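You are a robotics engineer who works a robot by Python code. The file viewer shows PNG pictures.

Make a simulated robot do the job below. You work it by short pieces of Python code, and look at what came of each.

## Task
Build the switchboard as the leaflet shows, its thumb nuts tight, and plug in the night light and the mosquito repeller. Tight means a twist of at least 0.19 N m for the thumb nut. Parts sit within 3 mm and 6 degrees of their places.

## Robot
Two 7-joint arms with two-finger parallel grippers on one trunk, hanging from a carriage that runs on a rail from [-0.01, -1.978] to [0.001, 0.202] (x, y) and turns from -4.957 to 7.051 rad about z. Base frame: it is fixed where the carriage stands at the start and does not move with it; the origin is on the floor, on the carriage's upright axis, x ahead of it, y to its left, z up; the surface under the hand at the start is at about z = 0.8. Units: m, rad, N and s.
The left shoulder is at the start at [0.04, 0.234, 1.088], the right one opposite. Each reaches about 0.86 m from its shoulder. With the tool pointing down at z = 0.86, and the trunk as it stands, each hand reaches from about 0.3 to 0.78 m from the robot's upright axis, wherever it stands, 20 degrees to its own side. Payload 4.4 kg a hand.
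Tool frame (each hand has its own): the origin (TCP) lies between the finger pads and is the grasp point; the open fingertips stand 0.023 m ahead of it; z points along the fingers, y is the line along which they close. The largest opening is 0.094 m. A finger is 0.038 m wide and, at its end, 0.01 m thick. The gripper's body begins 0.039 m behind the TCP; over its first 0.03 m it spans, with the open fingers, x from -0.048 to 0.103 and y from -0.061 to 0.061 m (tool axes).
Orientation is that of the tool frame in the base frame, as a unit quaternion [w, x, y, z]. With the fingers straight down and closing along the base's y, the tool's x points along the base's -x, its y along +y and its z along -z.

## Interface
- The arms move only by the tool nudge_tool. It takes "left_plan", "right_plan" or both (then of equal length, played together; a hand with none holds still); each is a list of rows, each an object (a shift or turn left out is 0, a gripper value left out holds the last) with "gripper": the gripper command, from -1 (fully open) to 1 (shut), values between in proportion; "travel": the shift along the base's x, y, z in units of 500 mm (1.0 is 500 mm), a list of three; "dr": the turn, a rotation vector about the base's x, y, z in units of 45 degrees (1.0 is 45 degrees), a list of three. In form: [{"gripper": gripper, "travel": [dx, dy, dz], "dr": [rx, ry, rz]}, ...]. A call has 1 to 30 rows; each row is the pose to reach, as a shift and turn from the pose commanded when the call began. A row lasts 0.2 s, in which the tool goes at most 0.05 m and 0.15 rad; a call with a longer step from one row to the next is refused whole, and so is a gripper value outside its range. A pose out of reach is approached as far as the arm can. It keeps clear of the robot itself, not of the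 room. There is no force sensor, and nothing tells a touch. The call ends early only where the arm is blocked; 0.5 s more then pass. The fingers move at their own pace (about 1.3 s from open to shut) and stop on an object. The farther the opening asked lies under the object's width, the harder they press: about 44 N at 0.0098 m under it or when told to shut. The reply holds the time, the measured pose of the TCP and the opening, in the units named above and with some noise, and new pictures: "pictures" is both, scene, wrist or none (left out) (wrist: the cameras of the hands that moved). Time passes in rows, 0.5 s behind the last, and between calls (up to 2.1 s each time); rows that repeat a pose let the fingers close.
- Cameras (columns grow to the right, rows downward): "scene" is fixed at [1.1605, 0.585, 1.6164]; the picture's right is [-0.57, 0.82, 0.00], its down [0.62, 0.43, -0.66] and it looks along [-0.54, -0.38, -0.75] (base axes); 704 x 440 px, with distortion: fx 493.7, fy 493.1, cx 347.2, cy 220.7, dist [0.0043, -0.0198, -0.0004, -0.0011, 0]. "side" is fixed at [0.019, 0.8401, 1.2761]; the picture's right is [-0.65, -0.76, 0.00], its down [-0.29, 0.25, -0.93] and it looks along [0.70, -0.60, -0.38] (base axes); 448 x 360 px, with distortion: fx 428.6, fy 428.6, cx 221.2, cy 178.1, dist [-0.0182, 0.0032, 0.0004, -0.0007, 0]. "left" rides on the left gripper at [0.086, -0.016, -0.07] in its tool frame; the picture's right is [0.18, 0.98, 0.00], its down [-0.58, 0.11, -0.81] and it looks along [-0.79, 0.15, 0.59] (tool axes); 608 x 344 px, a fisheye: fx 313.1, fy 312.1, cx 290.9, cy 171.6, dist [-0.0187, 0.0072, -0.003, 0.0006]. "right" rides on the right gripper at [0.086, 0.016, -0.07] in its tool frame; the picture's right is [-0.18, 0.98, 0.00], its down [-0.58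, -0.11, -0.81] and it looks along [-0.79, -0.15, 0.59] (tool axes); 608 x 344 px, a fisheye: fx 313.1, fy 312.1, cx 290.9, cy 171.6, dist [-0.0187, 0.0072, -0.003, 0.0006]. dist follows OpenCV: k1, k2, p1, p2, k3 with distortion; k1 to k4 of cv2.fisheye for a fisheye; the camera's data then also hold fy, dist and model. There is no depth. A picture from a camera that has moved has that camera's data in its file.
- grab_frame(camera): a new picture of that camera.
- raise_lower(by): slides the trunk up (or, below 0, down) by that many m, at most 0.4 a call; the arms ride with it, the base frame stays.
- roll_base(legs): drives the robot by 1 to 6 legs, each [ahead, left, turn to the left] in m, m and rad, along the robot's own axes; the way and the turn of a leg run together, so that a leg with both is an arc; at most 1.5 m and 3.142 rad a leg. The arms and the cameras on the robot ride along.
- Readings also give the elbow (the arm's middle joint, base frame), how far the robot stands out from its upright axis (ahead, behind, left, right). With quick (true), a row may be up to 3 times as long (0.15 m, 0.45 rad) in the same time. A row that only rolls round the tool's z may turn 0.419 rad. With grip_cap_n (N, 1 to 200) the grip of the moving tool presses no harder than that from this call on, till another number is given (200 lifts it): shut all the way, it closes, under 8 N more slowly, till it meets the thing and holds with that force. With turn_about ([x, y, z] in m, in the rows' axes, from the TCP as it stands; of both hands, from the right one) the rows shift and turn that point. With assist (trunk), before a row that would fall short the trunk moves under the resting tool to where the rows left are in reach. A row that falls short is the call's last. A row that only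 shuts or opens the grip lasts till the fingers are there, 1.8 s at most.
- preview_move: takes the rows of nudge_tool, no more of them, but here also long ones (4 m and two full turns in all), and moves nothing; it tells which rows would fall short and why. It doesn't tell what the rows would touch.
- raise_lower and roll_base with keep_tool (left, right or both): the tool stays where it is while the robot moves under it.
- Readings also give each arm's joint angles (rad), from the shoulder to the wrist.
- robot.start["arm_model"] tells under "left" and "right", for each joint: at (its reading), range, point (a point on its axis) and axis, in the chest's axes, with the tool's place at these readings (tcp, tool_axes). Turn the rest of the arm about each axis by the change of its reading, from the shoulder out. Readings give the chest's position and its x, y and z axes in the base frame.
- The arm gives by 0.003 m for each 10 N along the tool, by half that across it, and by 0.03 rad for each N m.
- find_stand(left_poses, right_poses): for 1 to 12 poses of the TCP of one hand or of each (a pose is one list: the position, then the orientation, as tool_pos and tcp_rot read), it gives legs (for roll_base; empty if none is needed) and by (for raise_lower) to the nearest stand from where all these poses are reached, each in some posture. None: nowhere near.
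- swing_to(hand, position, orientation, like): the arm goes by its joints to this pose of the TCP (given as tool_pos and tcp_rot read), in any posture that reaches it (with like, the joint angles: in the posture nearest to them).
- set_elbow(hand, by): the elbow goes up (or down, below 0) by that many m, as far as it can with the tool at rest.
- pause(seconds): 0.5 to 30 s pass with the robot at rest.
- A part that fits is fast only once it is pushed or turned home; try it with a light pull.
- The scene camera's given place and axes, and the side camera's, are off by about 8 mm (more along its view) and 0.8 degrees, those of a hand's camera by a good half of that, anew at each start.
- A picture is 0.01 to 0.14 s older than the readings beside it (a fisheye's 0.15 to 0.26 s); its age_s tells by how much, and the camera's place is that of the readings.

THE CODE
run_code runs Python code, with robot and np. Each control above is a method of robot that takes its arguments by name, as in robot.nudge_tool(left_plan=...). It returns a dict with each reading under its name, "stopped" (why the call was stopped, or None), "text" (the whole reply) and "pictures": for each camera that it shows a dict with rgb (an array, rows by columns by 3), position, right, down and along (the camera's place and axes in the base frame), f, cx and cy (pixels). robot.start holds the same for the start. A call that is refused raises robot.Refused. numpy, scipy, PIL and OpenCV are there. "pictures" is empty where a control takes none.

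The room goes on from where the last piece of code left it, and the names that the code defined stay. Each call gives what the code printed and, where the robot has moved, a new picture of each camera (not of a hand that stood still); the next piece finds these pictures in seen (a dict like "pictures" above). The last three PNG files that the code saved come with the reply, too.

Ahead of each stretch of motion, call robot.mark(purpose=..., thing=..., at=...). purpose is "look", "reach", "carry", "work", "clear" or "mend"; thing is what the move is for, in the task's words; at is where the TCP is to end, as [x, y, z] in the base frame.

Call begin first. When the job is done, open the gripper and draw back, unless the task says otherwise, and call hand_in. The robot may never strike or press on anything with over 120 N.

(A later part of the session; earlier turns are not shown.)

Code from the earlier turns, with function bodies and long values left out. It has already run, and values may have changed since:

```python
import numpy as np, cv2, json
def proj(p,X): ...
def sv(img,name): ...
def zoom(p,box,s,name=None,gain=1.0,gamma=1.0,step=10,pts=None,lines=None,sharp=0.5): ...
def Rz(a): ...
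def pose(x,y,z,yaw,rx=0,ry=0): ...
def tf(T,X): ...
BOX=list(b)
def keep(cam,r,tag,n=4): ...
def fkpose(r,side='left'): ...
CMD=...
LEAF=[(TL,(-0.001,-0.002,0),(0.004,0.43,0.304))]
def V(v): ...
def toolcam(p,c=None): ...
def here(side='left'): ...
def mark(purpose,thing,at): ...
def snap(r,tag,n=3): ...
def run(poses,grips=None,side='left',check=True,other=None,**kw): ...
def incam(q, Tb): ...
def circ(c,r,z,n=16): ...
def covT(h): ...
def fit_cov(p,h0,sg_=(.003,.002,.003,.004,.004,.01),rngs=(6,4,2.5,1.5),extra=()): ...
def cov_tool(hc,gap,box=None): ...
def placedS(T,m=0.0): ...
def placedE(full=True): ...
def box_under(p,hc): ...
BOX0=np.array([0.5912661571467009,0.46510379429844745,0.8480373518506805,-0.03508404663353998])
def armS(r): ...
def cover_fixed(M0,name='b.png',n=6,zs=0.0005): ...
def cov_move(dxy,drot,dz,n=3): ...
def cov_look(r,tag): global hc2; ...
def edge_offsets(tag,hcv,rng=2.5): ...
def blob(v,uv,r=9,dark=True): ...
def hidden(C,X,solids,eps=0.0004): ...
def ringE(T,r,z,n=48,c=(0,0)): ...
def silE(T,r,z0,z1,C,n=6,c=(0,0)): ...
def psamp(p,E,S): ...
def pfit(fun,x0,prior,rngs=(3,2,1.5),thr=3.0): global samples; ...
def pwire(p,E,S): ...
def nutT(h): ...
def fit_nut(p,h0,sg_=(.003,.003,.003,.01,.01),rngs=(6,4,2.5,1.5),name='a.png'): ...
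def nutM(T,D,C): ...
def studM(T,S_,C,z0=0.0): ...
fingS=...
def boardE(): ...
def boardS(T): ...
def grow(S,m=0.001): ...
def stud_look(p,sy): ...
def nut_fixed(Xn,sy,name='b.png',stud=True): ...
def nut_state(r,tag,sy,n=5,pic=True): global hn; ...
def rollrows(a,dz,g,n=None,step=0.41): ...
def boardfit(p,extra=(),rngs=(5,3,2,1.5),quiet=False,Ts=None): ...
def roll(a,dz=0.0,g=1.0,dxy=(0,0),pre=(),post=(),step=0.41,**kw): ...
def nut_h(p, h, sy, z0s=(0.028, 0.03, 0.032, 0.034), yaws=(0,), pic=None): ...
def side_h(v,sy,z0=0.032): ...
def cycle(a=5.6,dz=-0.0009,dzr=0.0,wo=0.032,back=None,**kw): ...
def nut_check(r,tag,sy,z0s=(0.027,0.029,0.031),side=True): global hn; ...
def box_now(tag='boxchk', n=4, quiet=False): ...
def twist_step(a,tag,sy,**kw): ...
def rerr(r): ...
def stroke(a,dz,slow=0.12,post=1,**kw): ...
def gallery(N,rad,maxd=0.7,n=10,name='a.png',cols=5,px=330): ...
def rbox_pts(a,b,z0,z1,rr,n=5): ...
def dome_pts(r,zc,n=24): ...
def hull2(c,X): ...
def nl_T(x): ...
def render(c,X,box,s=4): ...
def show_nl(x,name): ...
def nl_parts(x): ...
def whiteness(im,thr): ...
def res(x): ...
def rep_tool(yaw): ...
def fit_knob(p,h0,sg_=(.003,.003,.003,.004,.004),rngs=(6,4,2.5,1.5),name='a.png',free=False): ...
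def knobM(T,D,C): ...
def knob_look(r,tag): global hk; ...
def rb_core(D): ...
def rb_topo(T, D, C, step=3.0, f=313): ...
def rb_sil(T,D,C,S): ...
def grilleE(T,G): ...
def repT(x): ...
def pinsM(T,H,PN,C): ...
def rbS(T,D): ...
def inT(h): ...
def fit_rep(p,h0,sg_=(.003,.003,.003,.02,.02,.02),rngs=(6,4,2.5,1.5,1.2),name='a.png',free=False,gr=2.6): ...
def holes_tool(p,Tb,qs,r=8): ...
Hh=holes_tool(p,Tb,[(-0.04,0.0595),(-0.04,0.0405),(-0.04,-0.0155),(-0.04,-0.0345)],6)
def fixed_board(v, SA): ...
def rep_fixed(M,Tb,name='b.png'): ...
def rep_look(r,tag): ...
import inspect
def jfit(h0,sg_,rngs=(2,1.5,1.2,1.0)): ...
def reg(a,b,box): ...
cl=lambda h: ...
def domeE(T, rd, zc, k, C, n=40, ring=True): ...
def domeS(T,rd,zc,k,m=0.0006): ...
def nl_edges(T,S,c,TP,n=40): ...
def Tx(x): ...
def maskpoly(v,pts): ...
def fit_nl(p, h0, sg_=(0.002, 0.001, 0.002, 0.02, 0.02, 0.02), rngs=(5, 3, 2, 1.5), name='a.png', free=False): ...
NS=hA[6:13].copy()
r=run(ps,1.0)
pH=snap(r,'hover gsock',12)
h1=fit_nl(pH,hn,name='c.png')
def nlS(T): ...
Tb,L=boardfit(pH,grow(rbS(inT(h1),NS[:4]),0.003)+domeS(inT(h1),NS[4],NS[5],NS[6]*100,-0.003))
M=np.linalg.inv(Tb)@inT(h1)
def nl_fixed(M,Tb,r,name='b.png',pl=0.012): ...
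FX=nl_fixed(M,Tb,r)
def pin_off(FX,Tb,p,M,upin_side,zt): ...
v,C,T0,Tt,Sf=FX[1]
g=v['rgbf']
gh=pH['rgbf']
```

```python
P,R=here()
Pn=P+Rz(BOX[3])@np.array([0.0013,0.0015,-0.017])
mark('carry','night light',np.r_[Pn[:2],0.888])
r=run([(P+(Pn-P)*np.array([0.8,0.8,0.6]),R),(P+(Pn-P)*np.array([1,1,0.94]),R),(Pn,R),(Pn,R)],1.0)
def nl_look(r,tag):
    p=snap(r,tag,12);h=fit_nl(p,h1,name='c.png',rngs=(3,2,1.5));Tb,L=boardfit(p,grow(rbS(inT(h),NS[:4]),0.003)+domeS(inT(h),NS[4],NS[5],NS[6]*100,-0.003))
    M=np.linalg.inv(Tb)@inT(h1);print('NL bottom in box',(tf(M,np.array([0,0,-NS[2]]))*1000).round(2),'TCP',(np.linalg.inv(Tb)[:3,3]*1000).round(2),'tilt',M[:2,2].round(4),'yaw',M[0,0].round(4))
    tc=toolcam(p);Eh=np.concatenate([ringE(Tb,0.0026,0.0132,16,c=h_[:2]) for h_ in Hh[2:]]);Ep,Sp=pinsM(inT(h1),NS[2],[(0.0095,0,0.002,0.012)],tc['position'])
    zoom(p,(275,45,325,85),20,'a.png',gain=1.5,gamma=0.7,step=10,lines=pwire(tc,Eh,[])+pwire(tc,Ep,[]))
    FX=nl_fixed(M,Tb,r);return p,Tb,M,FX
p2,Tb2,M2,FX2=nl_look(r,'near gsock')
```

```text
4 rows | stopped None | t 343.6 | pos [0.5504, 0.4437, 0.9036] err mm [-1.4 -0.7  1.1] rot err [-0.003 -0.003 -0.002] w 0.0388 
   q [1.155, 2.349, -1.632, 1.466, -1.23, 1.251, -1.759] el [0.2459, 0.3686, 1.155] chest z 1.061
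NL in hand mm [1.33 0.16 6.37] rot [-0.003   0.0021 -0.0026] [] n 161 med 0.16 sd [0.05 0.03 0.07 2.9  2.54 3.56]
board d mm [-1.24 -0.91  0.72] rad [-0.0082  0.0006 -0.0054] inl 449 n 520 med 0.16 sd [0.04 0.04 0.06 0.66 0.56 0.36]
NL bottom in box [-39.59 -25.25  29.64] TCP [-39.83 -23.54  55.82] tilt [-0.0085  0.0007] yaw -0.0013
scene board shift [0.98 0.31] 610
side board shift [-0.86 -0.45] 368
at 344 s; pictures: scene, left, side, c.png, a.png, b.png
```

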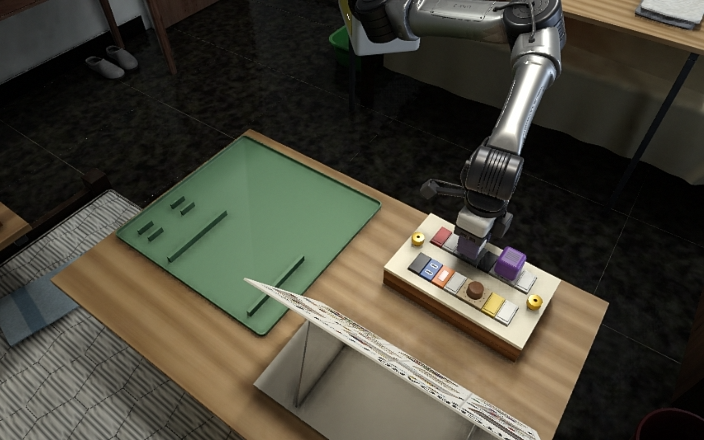

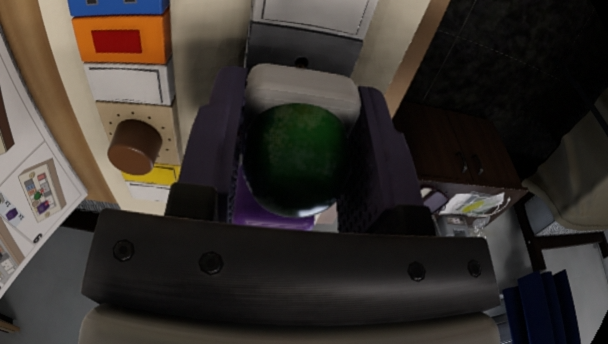

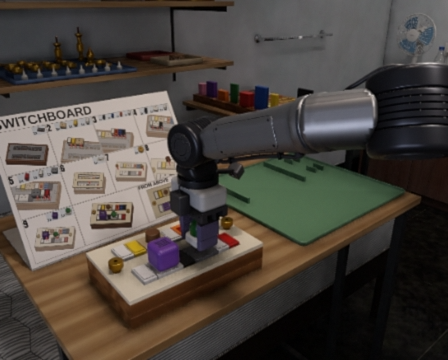

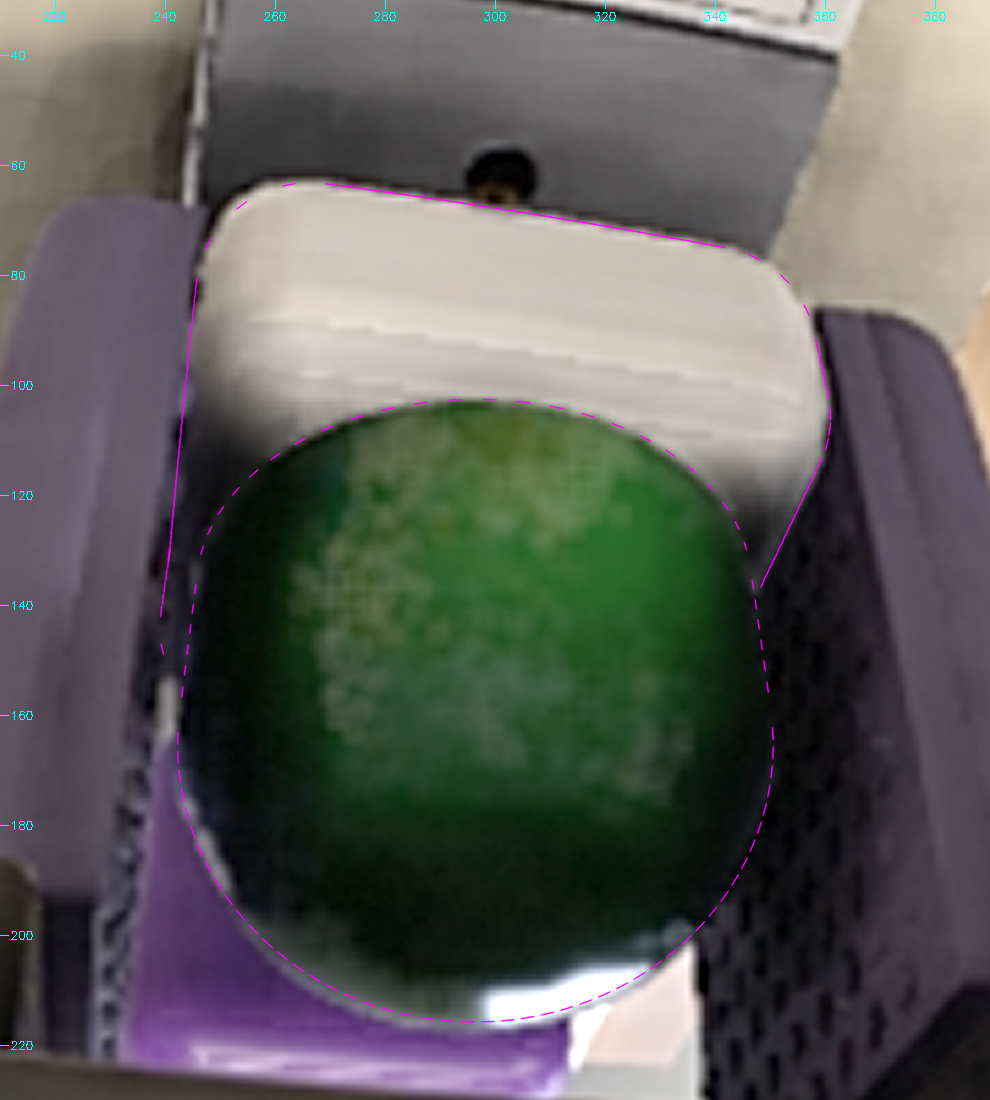

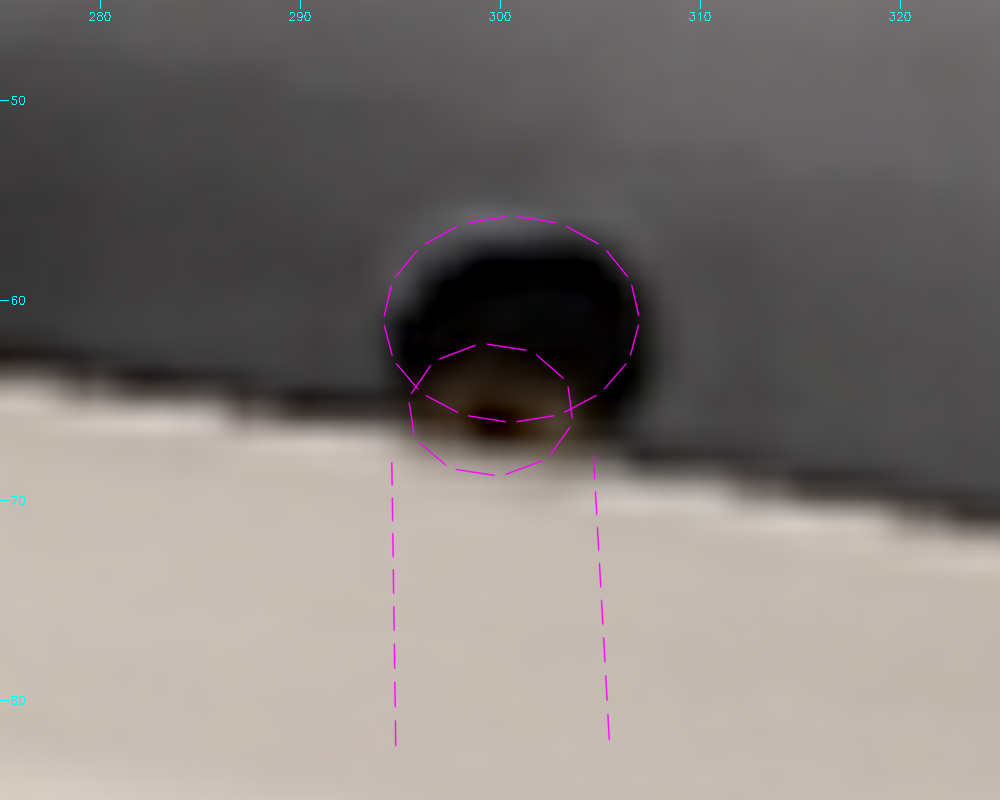

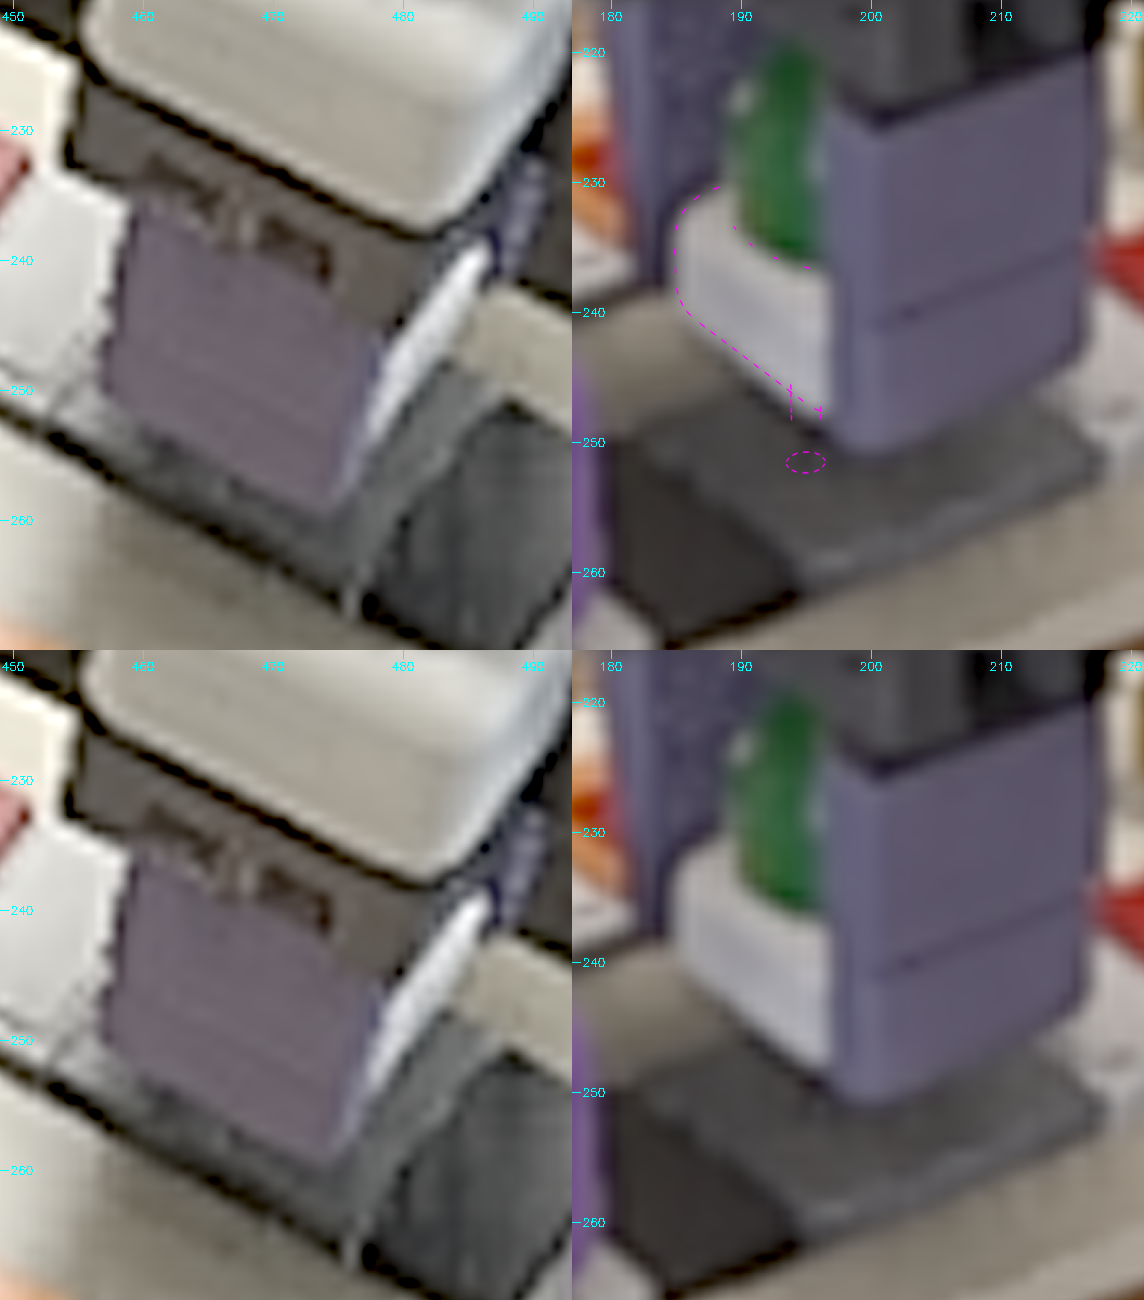

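```python
P,R=here()
Pn=P+Rz(BOX[3])@np.array([-0.0006,0.0,-0.010])
mark('work','night light',np.r_[Pn[:2],0.887])
r=run([(P+(Pn-P)*np.array([1,1,0.25]),R),(P+(Pn-P)*np.array([1,1,0.65]),R),(Pn,R),(Pn,R)],1.0)
print(CMD['left'][0],fkpose(r)[0])
p3,Tb3,M3,FX3=nl_look(r,'enter gsock')
```

```text
4 rows | stopped None | t 344.7 | pos [0.5508, 0.4436, 0.894] err mm [-0.4 -0.8  1.5] rot err [-0.004 -0.001  0.001] w 0.0388 
   q [1.166, 2.342, -1.655, 1.463, -1.232, 1.236, -1.761] el [0.2473, 0.369, 1.1523] chest z 1.0611
[0.5512 0.4444 0.8925] [0.5506 0.4435 0.8943]
NL in hand mm [ 2.15 -0.23  5.22] rot [ 0.0072 -0.0075  0.0041] [] n 133 med 0.14 sd [0.06 0.04 0.07 3.37 2.52 4.03]
board d mm [-1.02 -1.05  0.55] rad [-0.0075  0.0011 -0.004 ] inl 456 n 515 med 0.16 sd [0.04 0.03 0.06 0.62 0.57 0.37]
NL bottom in box [-40.34 -25.01  20.59] TCP [-40.56 -23.32  46.78] tilt [-0.0077  0.0002] yaw 0.0
scene board shift [1.   0.32] 580
side board shift [-0.94 -0.42] 341
at 345 s; pictures: scene, left, side, c.png, a.png, b.png
```

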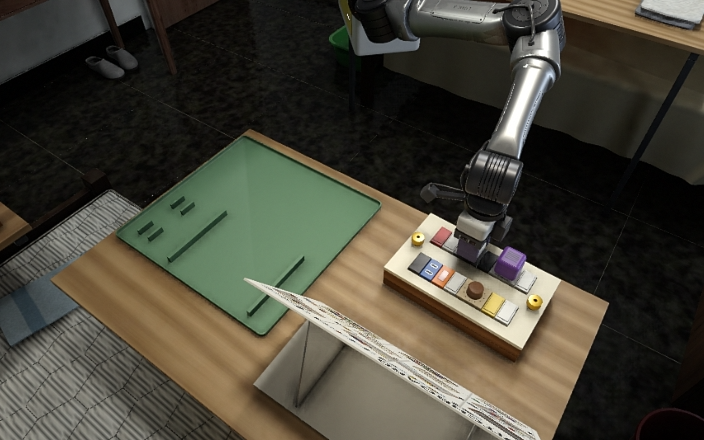

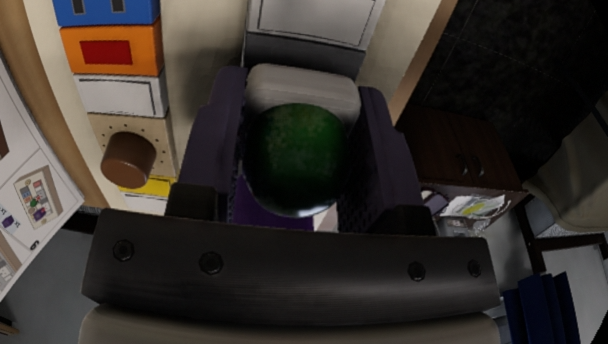

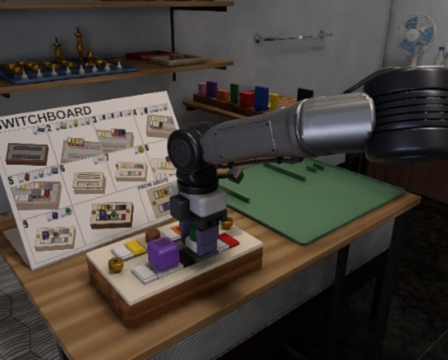

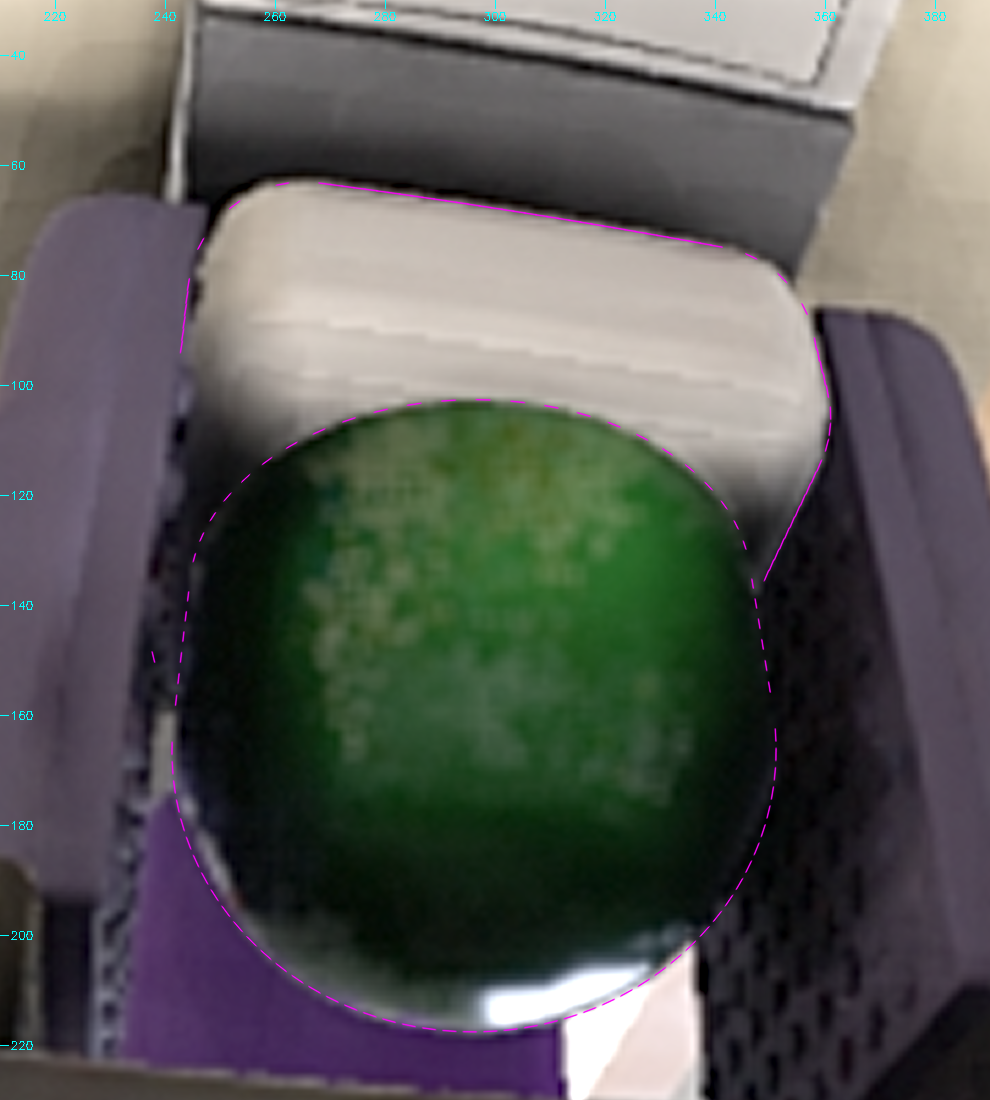

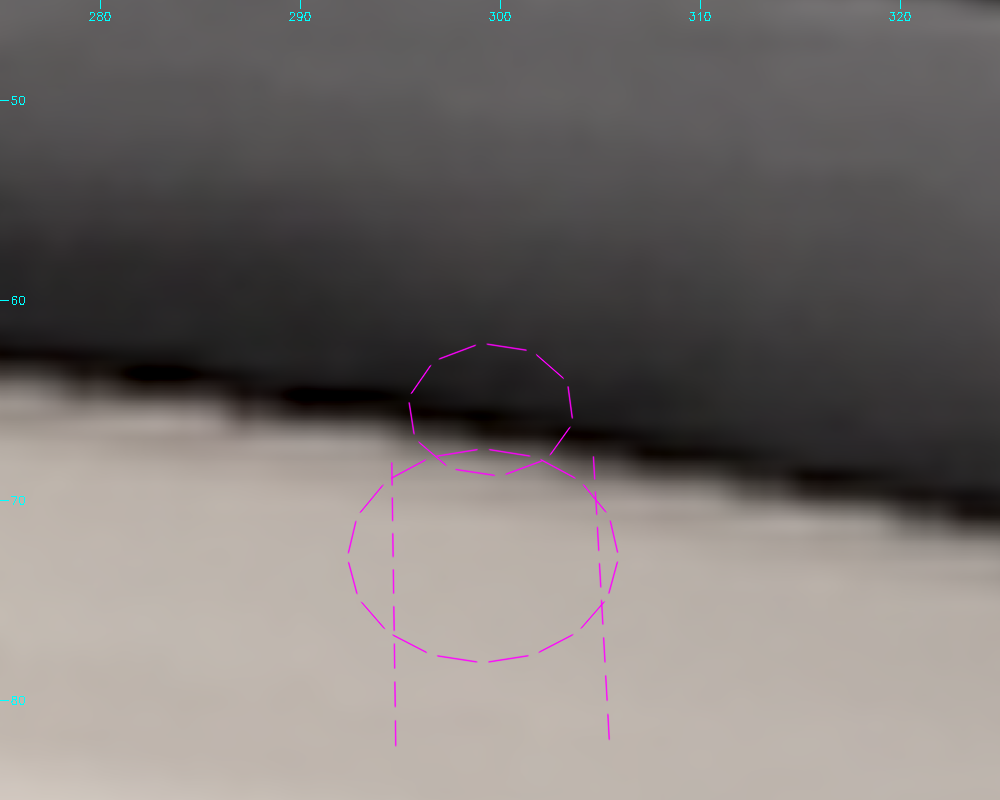

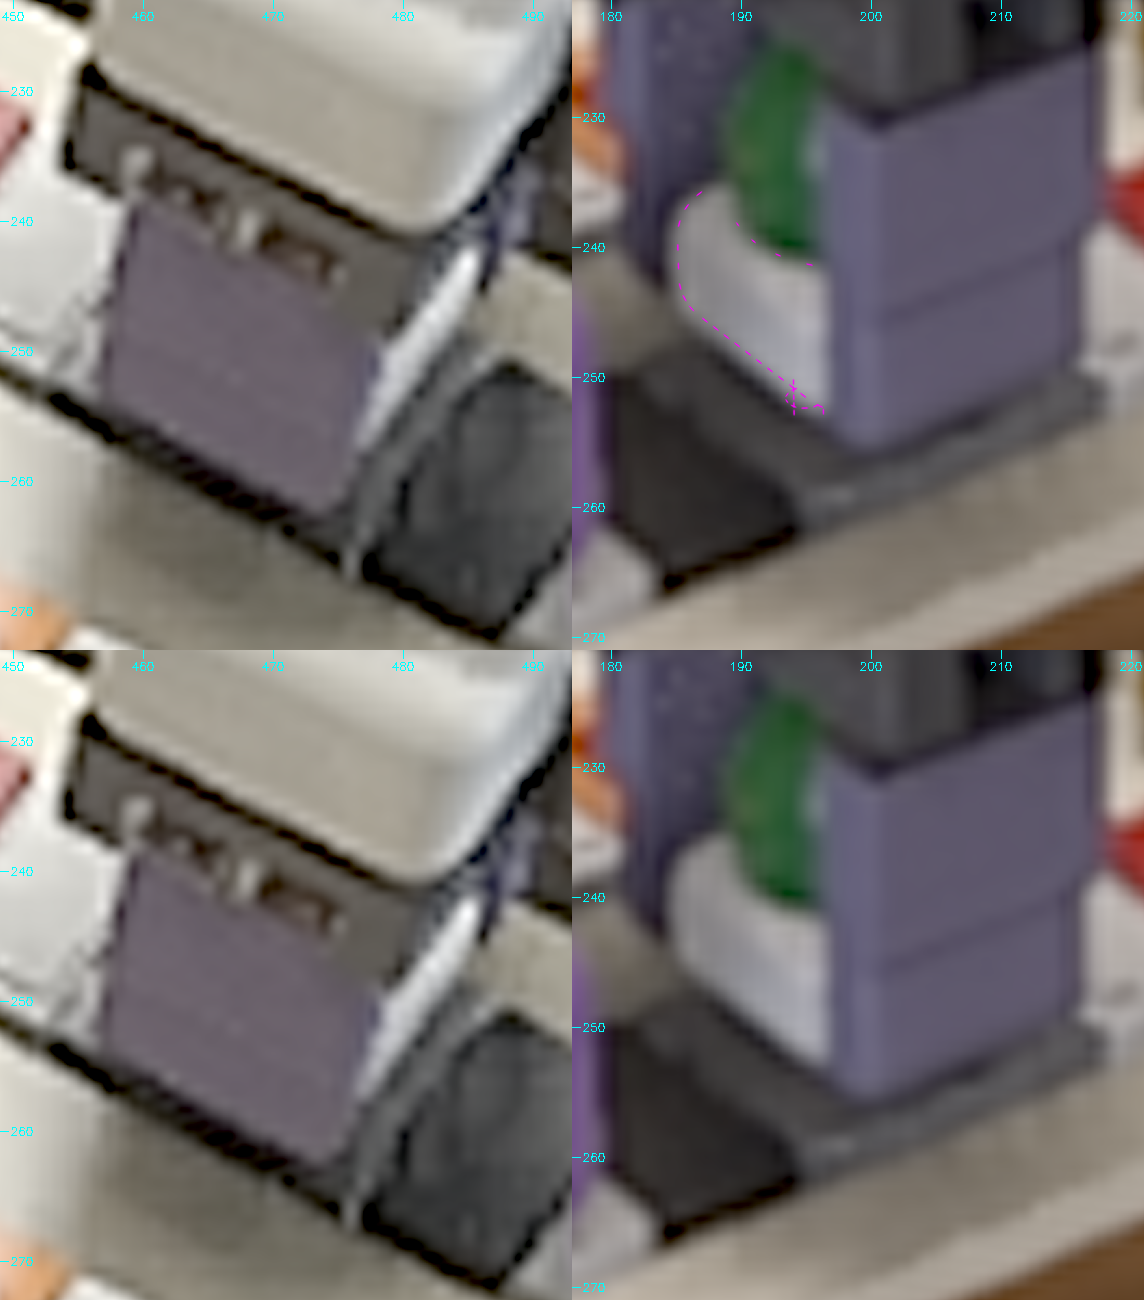

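```python
P,R=here()
mark('work','night light',np.r_[P[:2],0.887])
r=run([(np.r_[P[:2],z],R) for z in (0.8885,0.884,0.880,0.878)],1.0)
print(CMD['left'][0],fkpose(r)[0])
p4,Tb4,M4,FX4=nl_look(r,'home gsock')
```

```text
4 rows | stopped None | t 345.6 | pos [0.5503, 0.445, 0.8881] err mm [-0.9  0.6 10.1] rot err [-0.004 -0.001 -0.   ] w 0.0388 
   q [1.173, 2.337, -1.672, 1.463, -1.232, 1.223, -1.761] el [0.2455, 0.3659, 1.1509] chest z 1.0606
[0.5512 0.4444 0.878 ] [0.5522 0.4443 0.8876]
NL in hand mm [ 2.12 -0.24  5.2 ] rot [ 0.008  -0.0112  0.0067] [] n 155 med 0.14 sd [0.06 0.03 0.07 2.82 2.51 3.36]
board d mm [-0.38 -0.96  0.68] rad [-0.0063 -0.0022 -0.004 ] inl 471 n 524 med 0.16 sd [0.04 0.02 0.05 0.56 0.53 0.36]
NL bottom in box [-40.27 -24.45  14.1 ] TCP [-40.46 -22.68  40.28] tilt [-0.0066  0.0035] yaw 0.0
scene board shift [0.87 0.26] 577
side board shift [-0.81 -0.46] 312
at 346 s; pictures: scene, left, side, c.png, a.png, b.png
```

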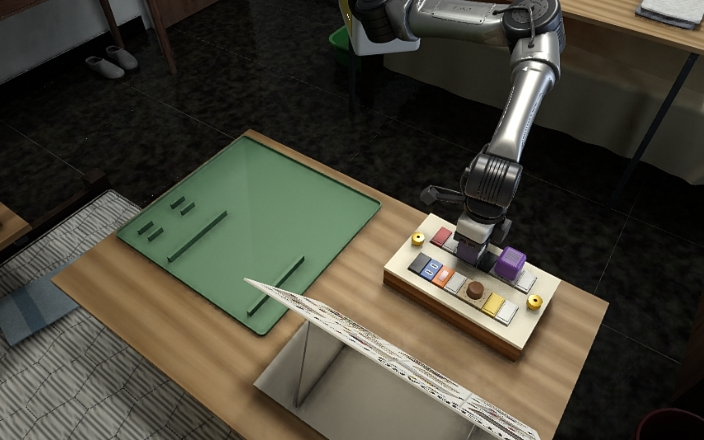

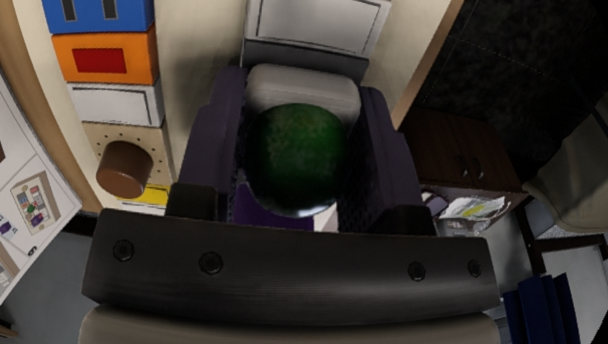

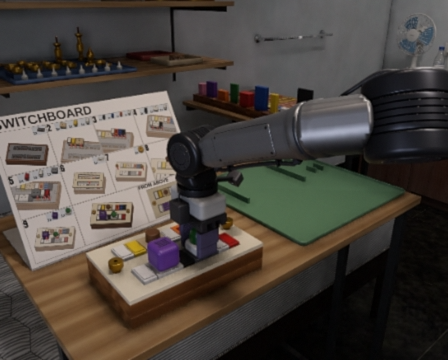

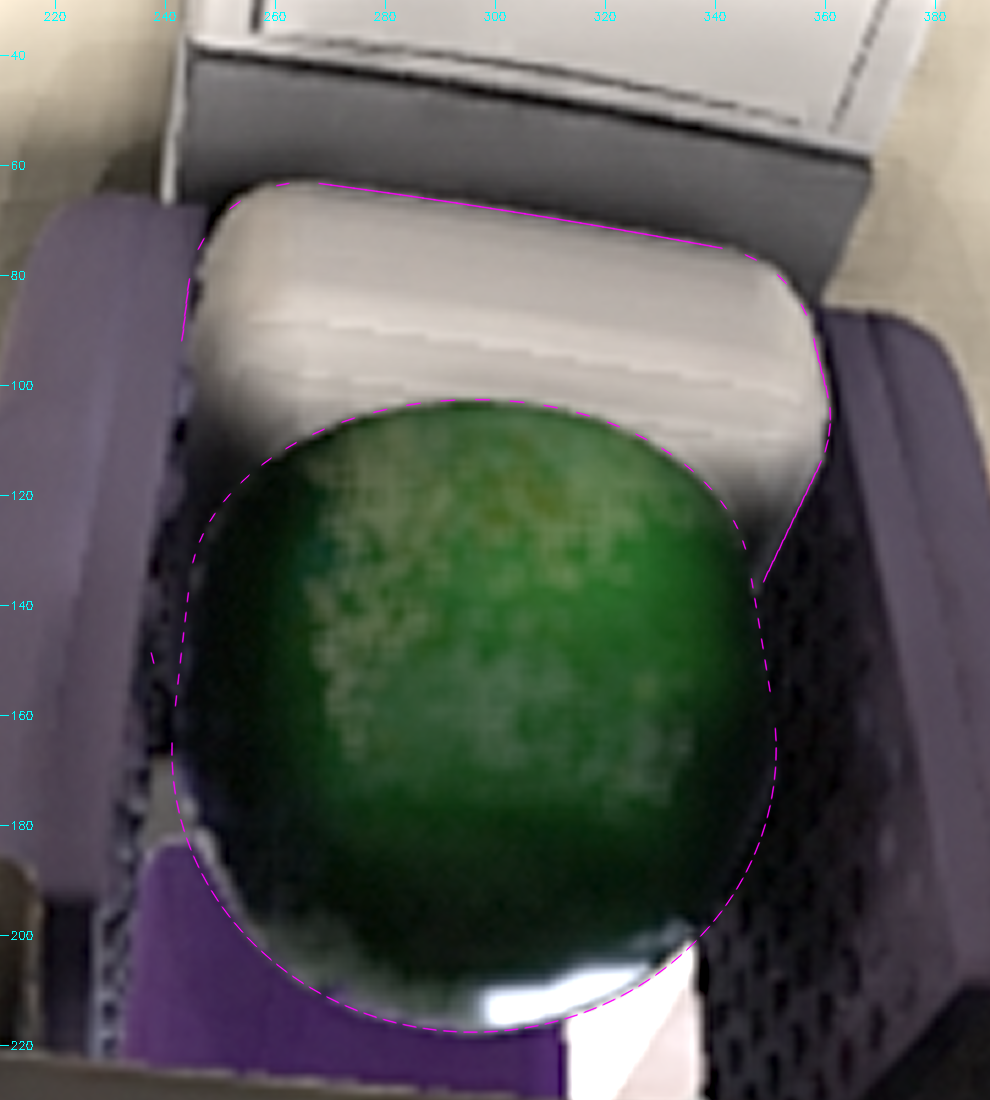

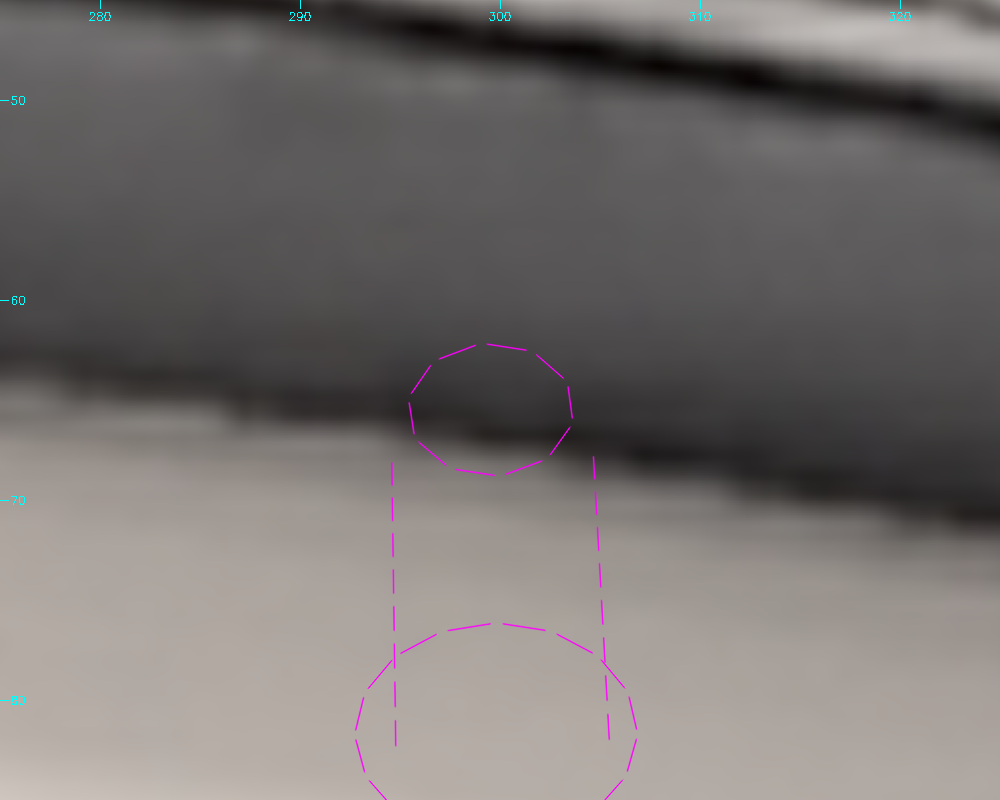

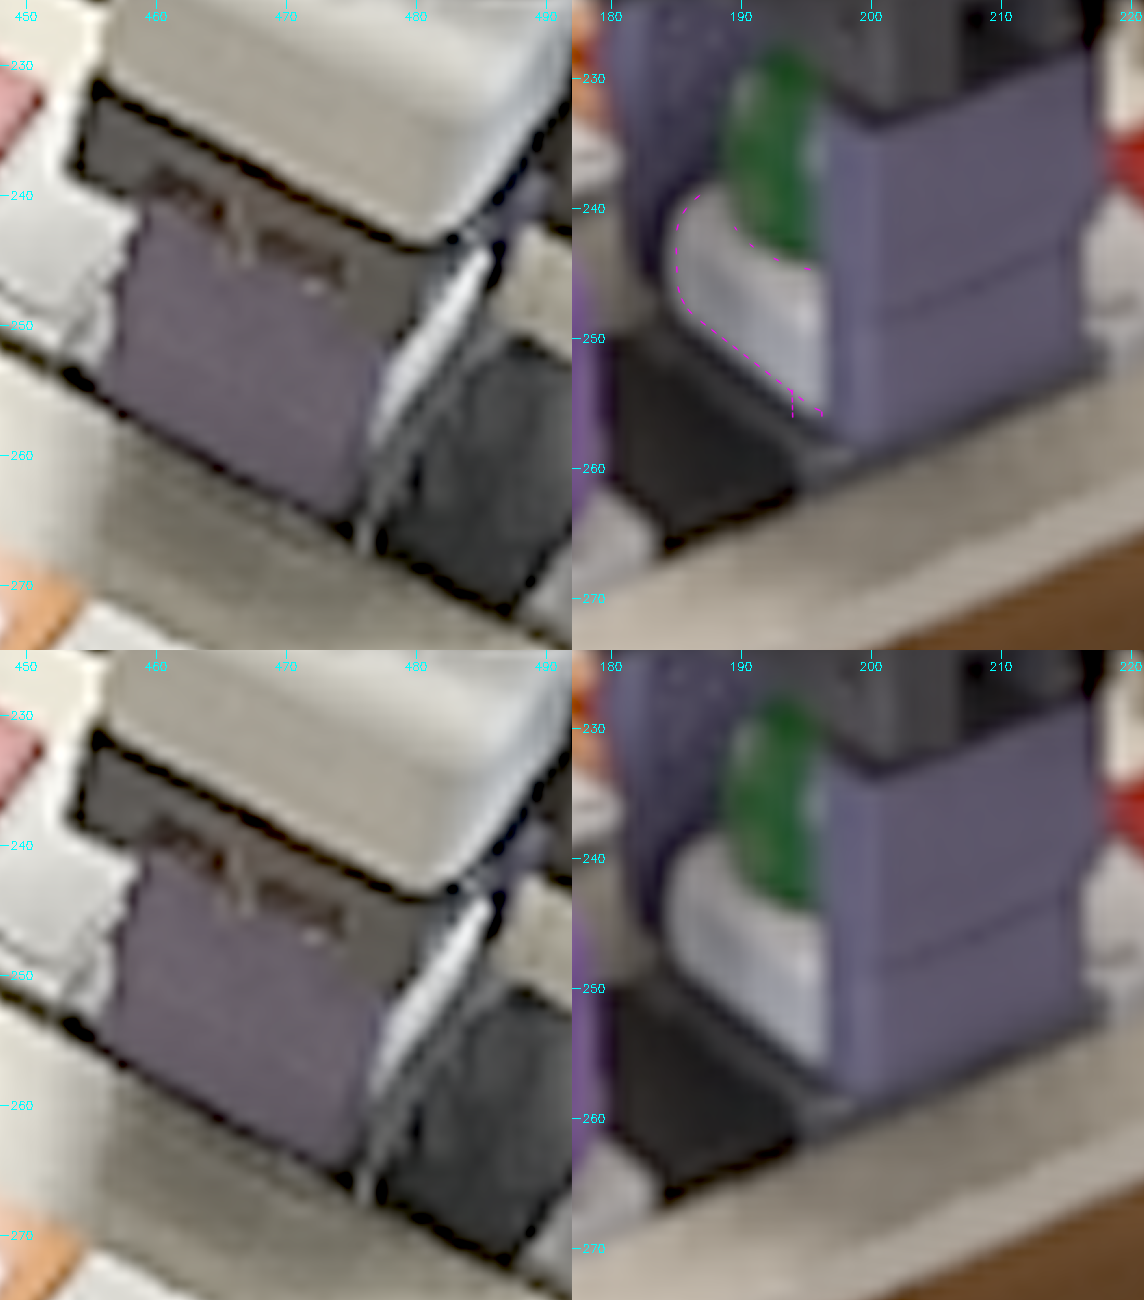

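```python
P,R=here()
mark('work','night light',np.r_[P[:2],0.889])
r=run([(np.r_[P[:2],z],R) for z in (0.885,0.8884,0.889,0.889)],1.0)
print(CMD['left'][0],fkpose(r)[0])
p5,Tb5,M5,FX5=nl_look(r,'pull gsock')
for k,F_ in (('near',FX2),('enter',FX3),('pull',FX5)):
    a=FX4[1][0];b=F_[1][0]
    print(k,reg(a,b,(186,228,216,252)))
```

```text
4 rows | stopped None | t 346.5 | pos [0.5503, 0.4448, 0.8882] err mm [-0.9  0.4 -0.8] rot err [-0.001 -0.001 -0.002] w 0.0388 
   q [1.168, 2.337, -1.669, 1.459, -1.232, 1.223, -1.763] el [0.2455, 0.3659, 1.1509] chest z 1.0598
[0.5512 0.4444 0.889 ] [0.5518 0.4439 0.8876]
NL in hand mm [ 2.06 -0.21  5.26] rot [ 0.0028 -0.0109  0.0003] [] n 131 med 0.14 sd [0.06 0.04 0.07 3.52 2.53 4.16]
board d mm [-0.51 -1.    0.82] rad [-0.007   0.0007 -0.0043] inl 471 n 528 med 0.17 sd [0.04 0.02 0.05 0.56 0.52 0.36]
NL bottom in box [-40.29 -24.51  14.15] TCP [-40.5  -22.81  40.33] tilt [-0.0073  0.0007] yaw -0.0002
scene board shift [0.98 0.32] 573
side board shift [-0.79 -0.45] 312
near [ 0.185 -7.902  0.939]
enter [ 0.071 -3.02   0.974]
pull [0.053 0.01  0.996]
at 347 s; pictures: scene, side, c.png, a.png, b.png
```

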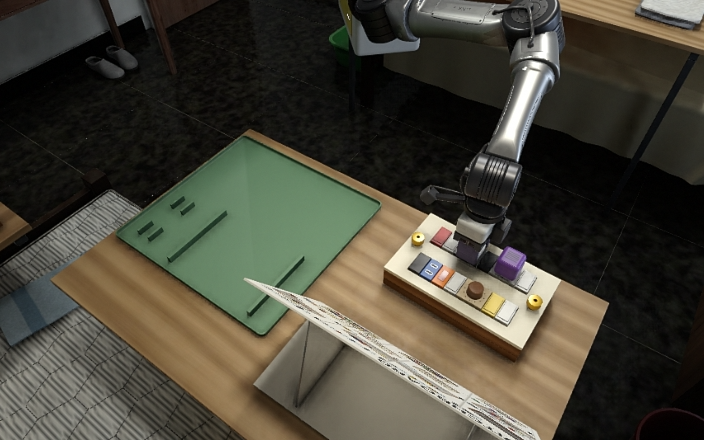

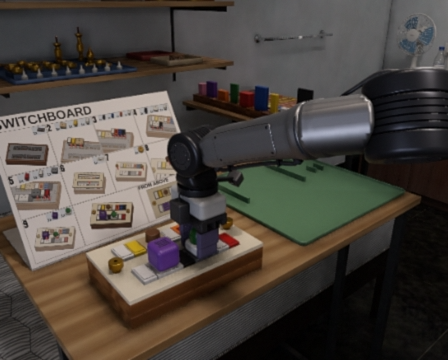

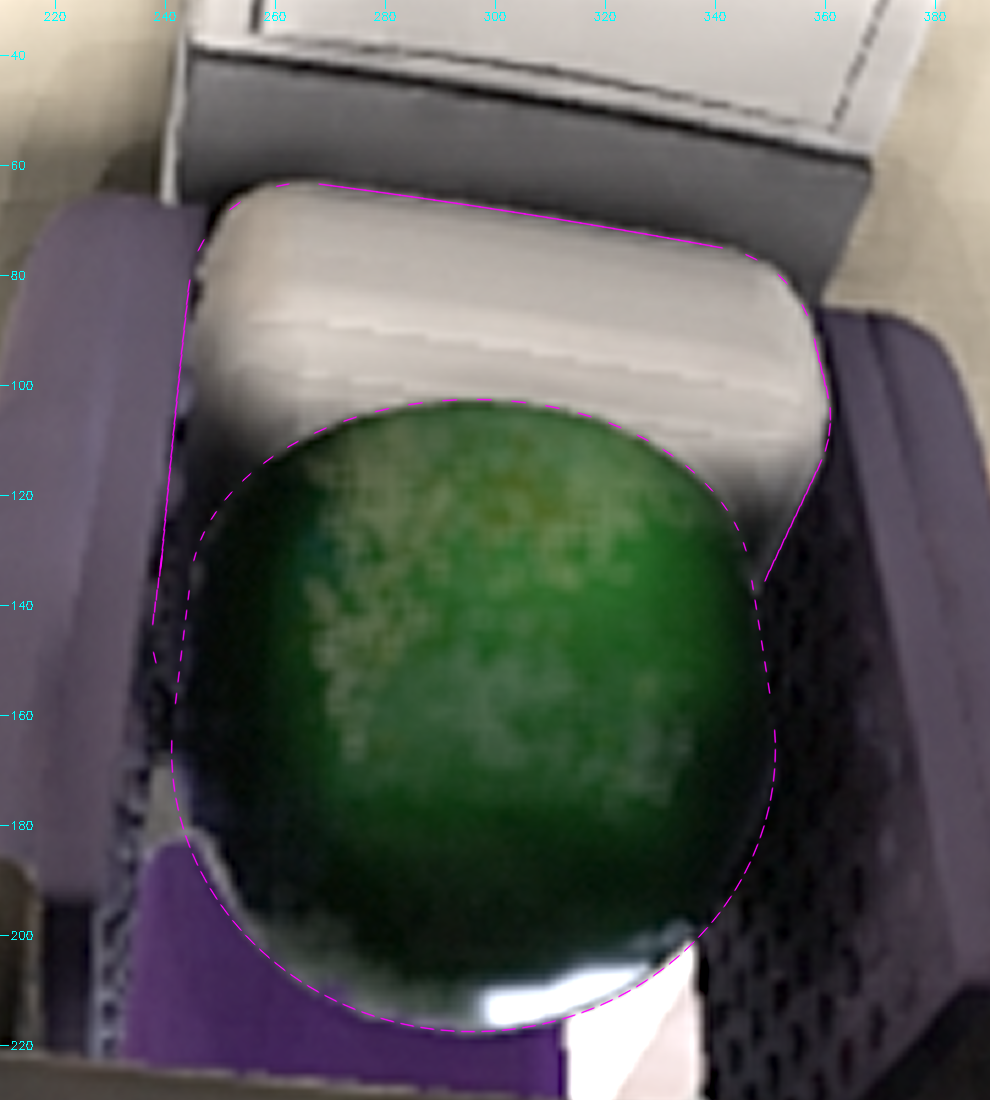

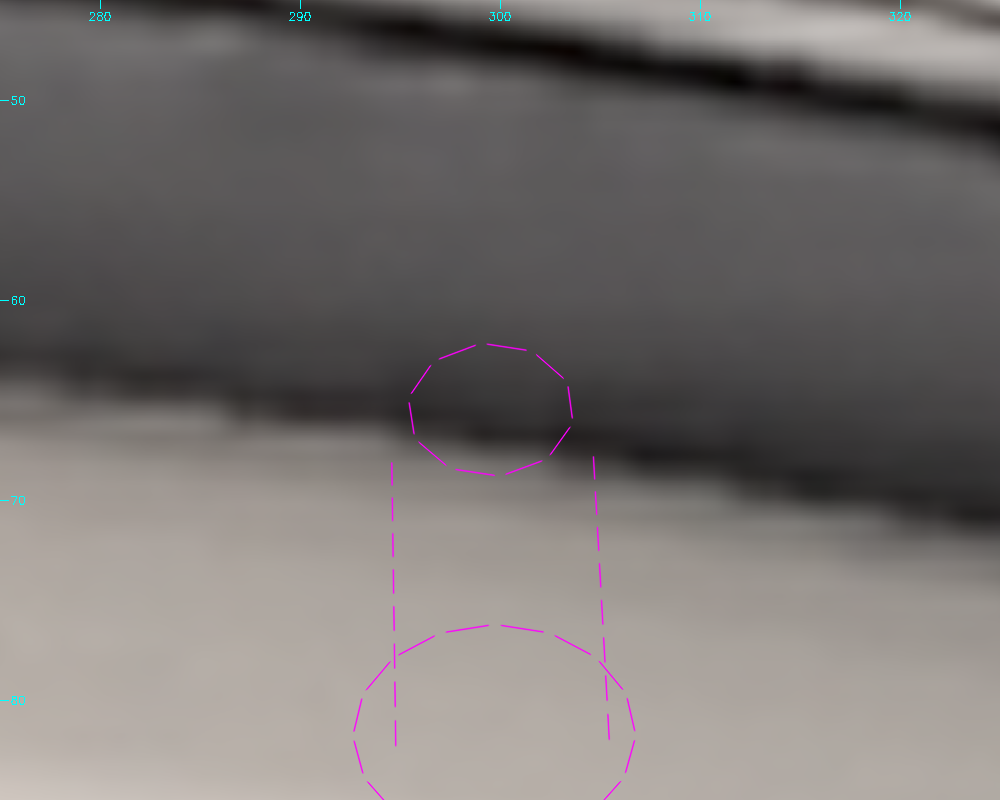

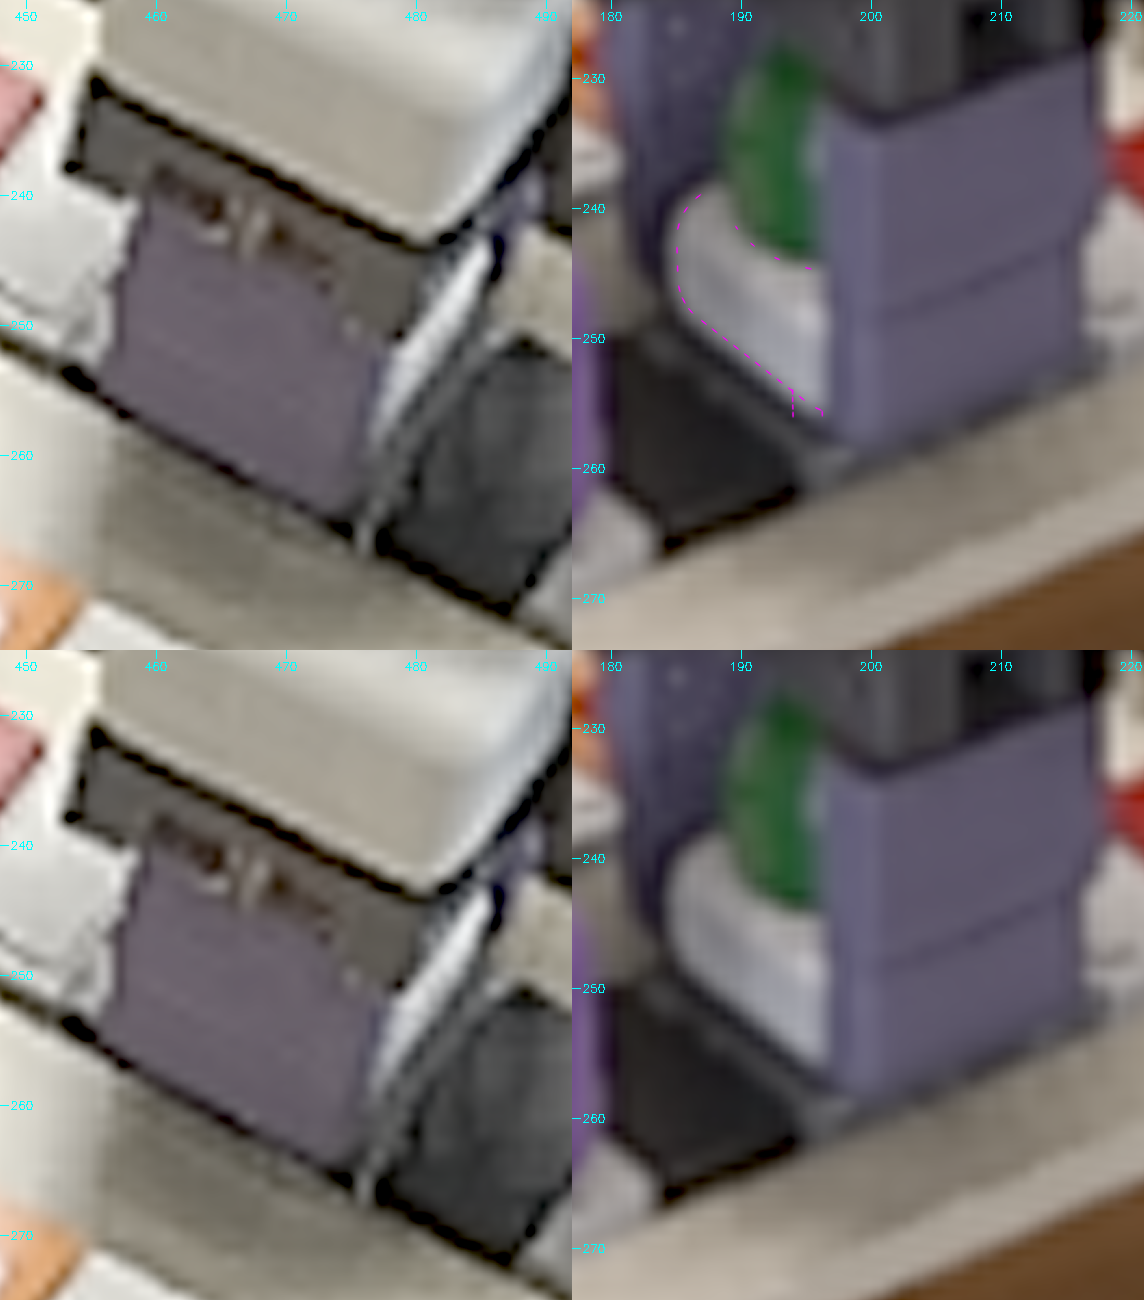

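```python
P,R=here()
mark('work','night light',np.r_[P[:2],0.8903])
r=run([(np.r_[P[:2],z],R) for z in (0.8903,0.8903)],1.0)
print(CMD['left'][0],fkpose(r)[0])
p6,Tb6,M6,FX6=nl_look(r,'pull2 gsock')
print(reg(FX4[1][0],FX6[1][0],(186,228,216,252)))
import os
for n_ in('a.png','c.png'): os.remove(n_)
```

```text
2 rows | stopped None | t 347.0 | pos [0.5502, 0.4448, 0.8883] err mm [-1.   0.4 -2. ] rot err [-0.    -0.003 -0.002] w 0.0388 
   q [1.168, 2.337, -1.669, 1.461, -1.234, 1.222, -1.761] el [0.2455, 0.3659, 1.1509] chest z 1.0599
[0.5512 0.4444 0.8903] [0.5518 0.4434 0.8873]
NL in hand mm [ 2.07 -0.21  5.26] rot [ 0.0033 -0.0107  0.0003] [] n 136 med 0.14 sd [0.06 0.04 0.07 3.42 2.52 4.1 ]
board d mm [-0.54 -1.01  1.11] rad [-0.0072  0.0012 -0.0044] inl 469 n 530 med 0.16 sd [0.04 0.02 0.05 0.56 0.52 0.35]
NL bottom in box [-40.3  -24.53  14.18] TCP [-40.52 -22.85  40.36] tilt [-0.0074  0.0002] yaw -0.0003
scene board shift [0.96 0.3 ] 574
side board shift [-0.81 -0.44] 309
[ 0.055 -0.049  0.99 ]
at 347 s; pictures: scene, side, b.png
```

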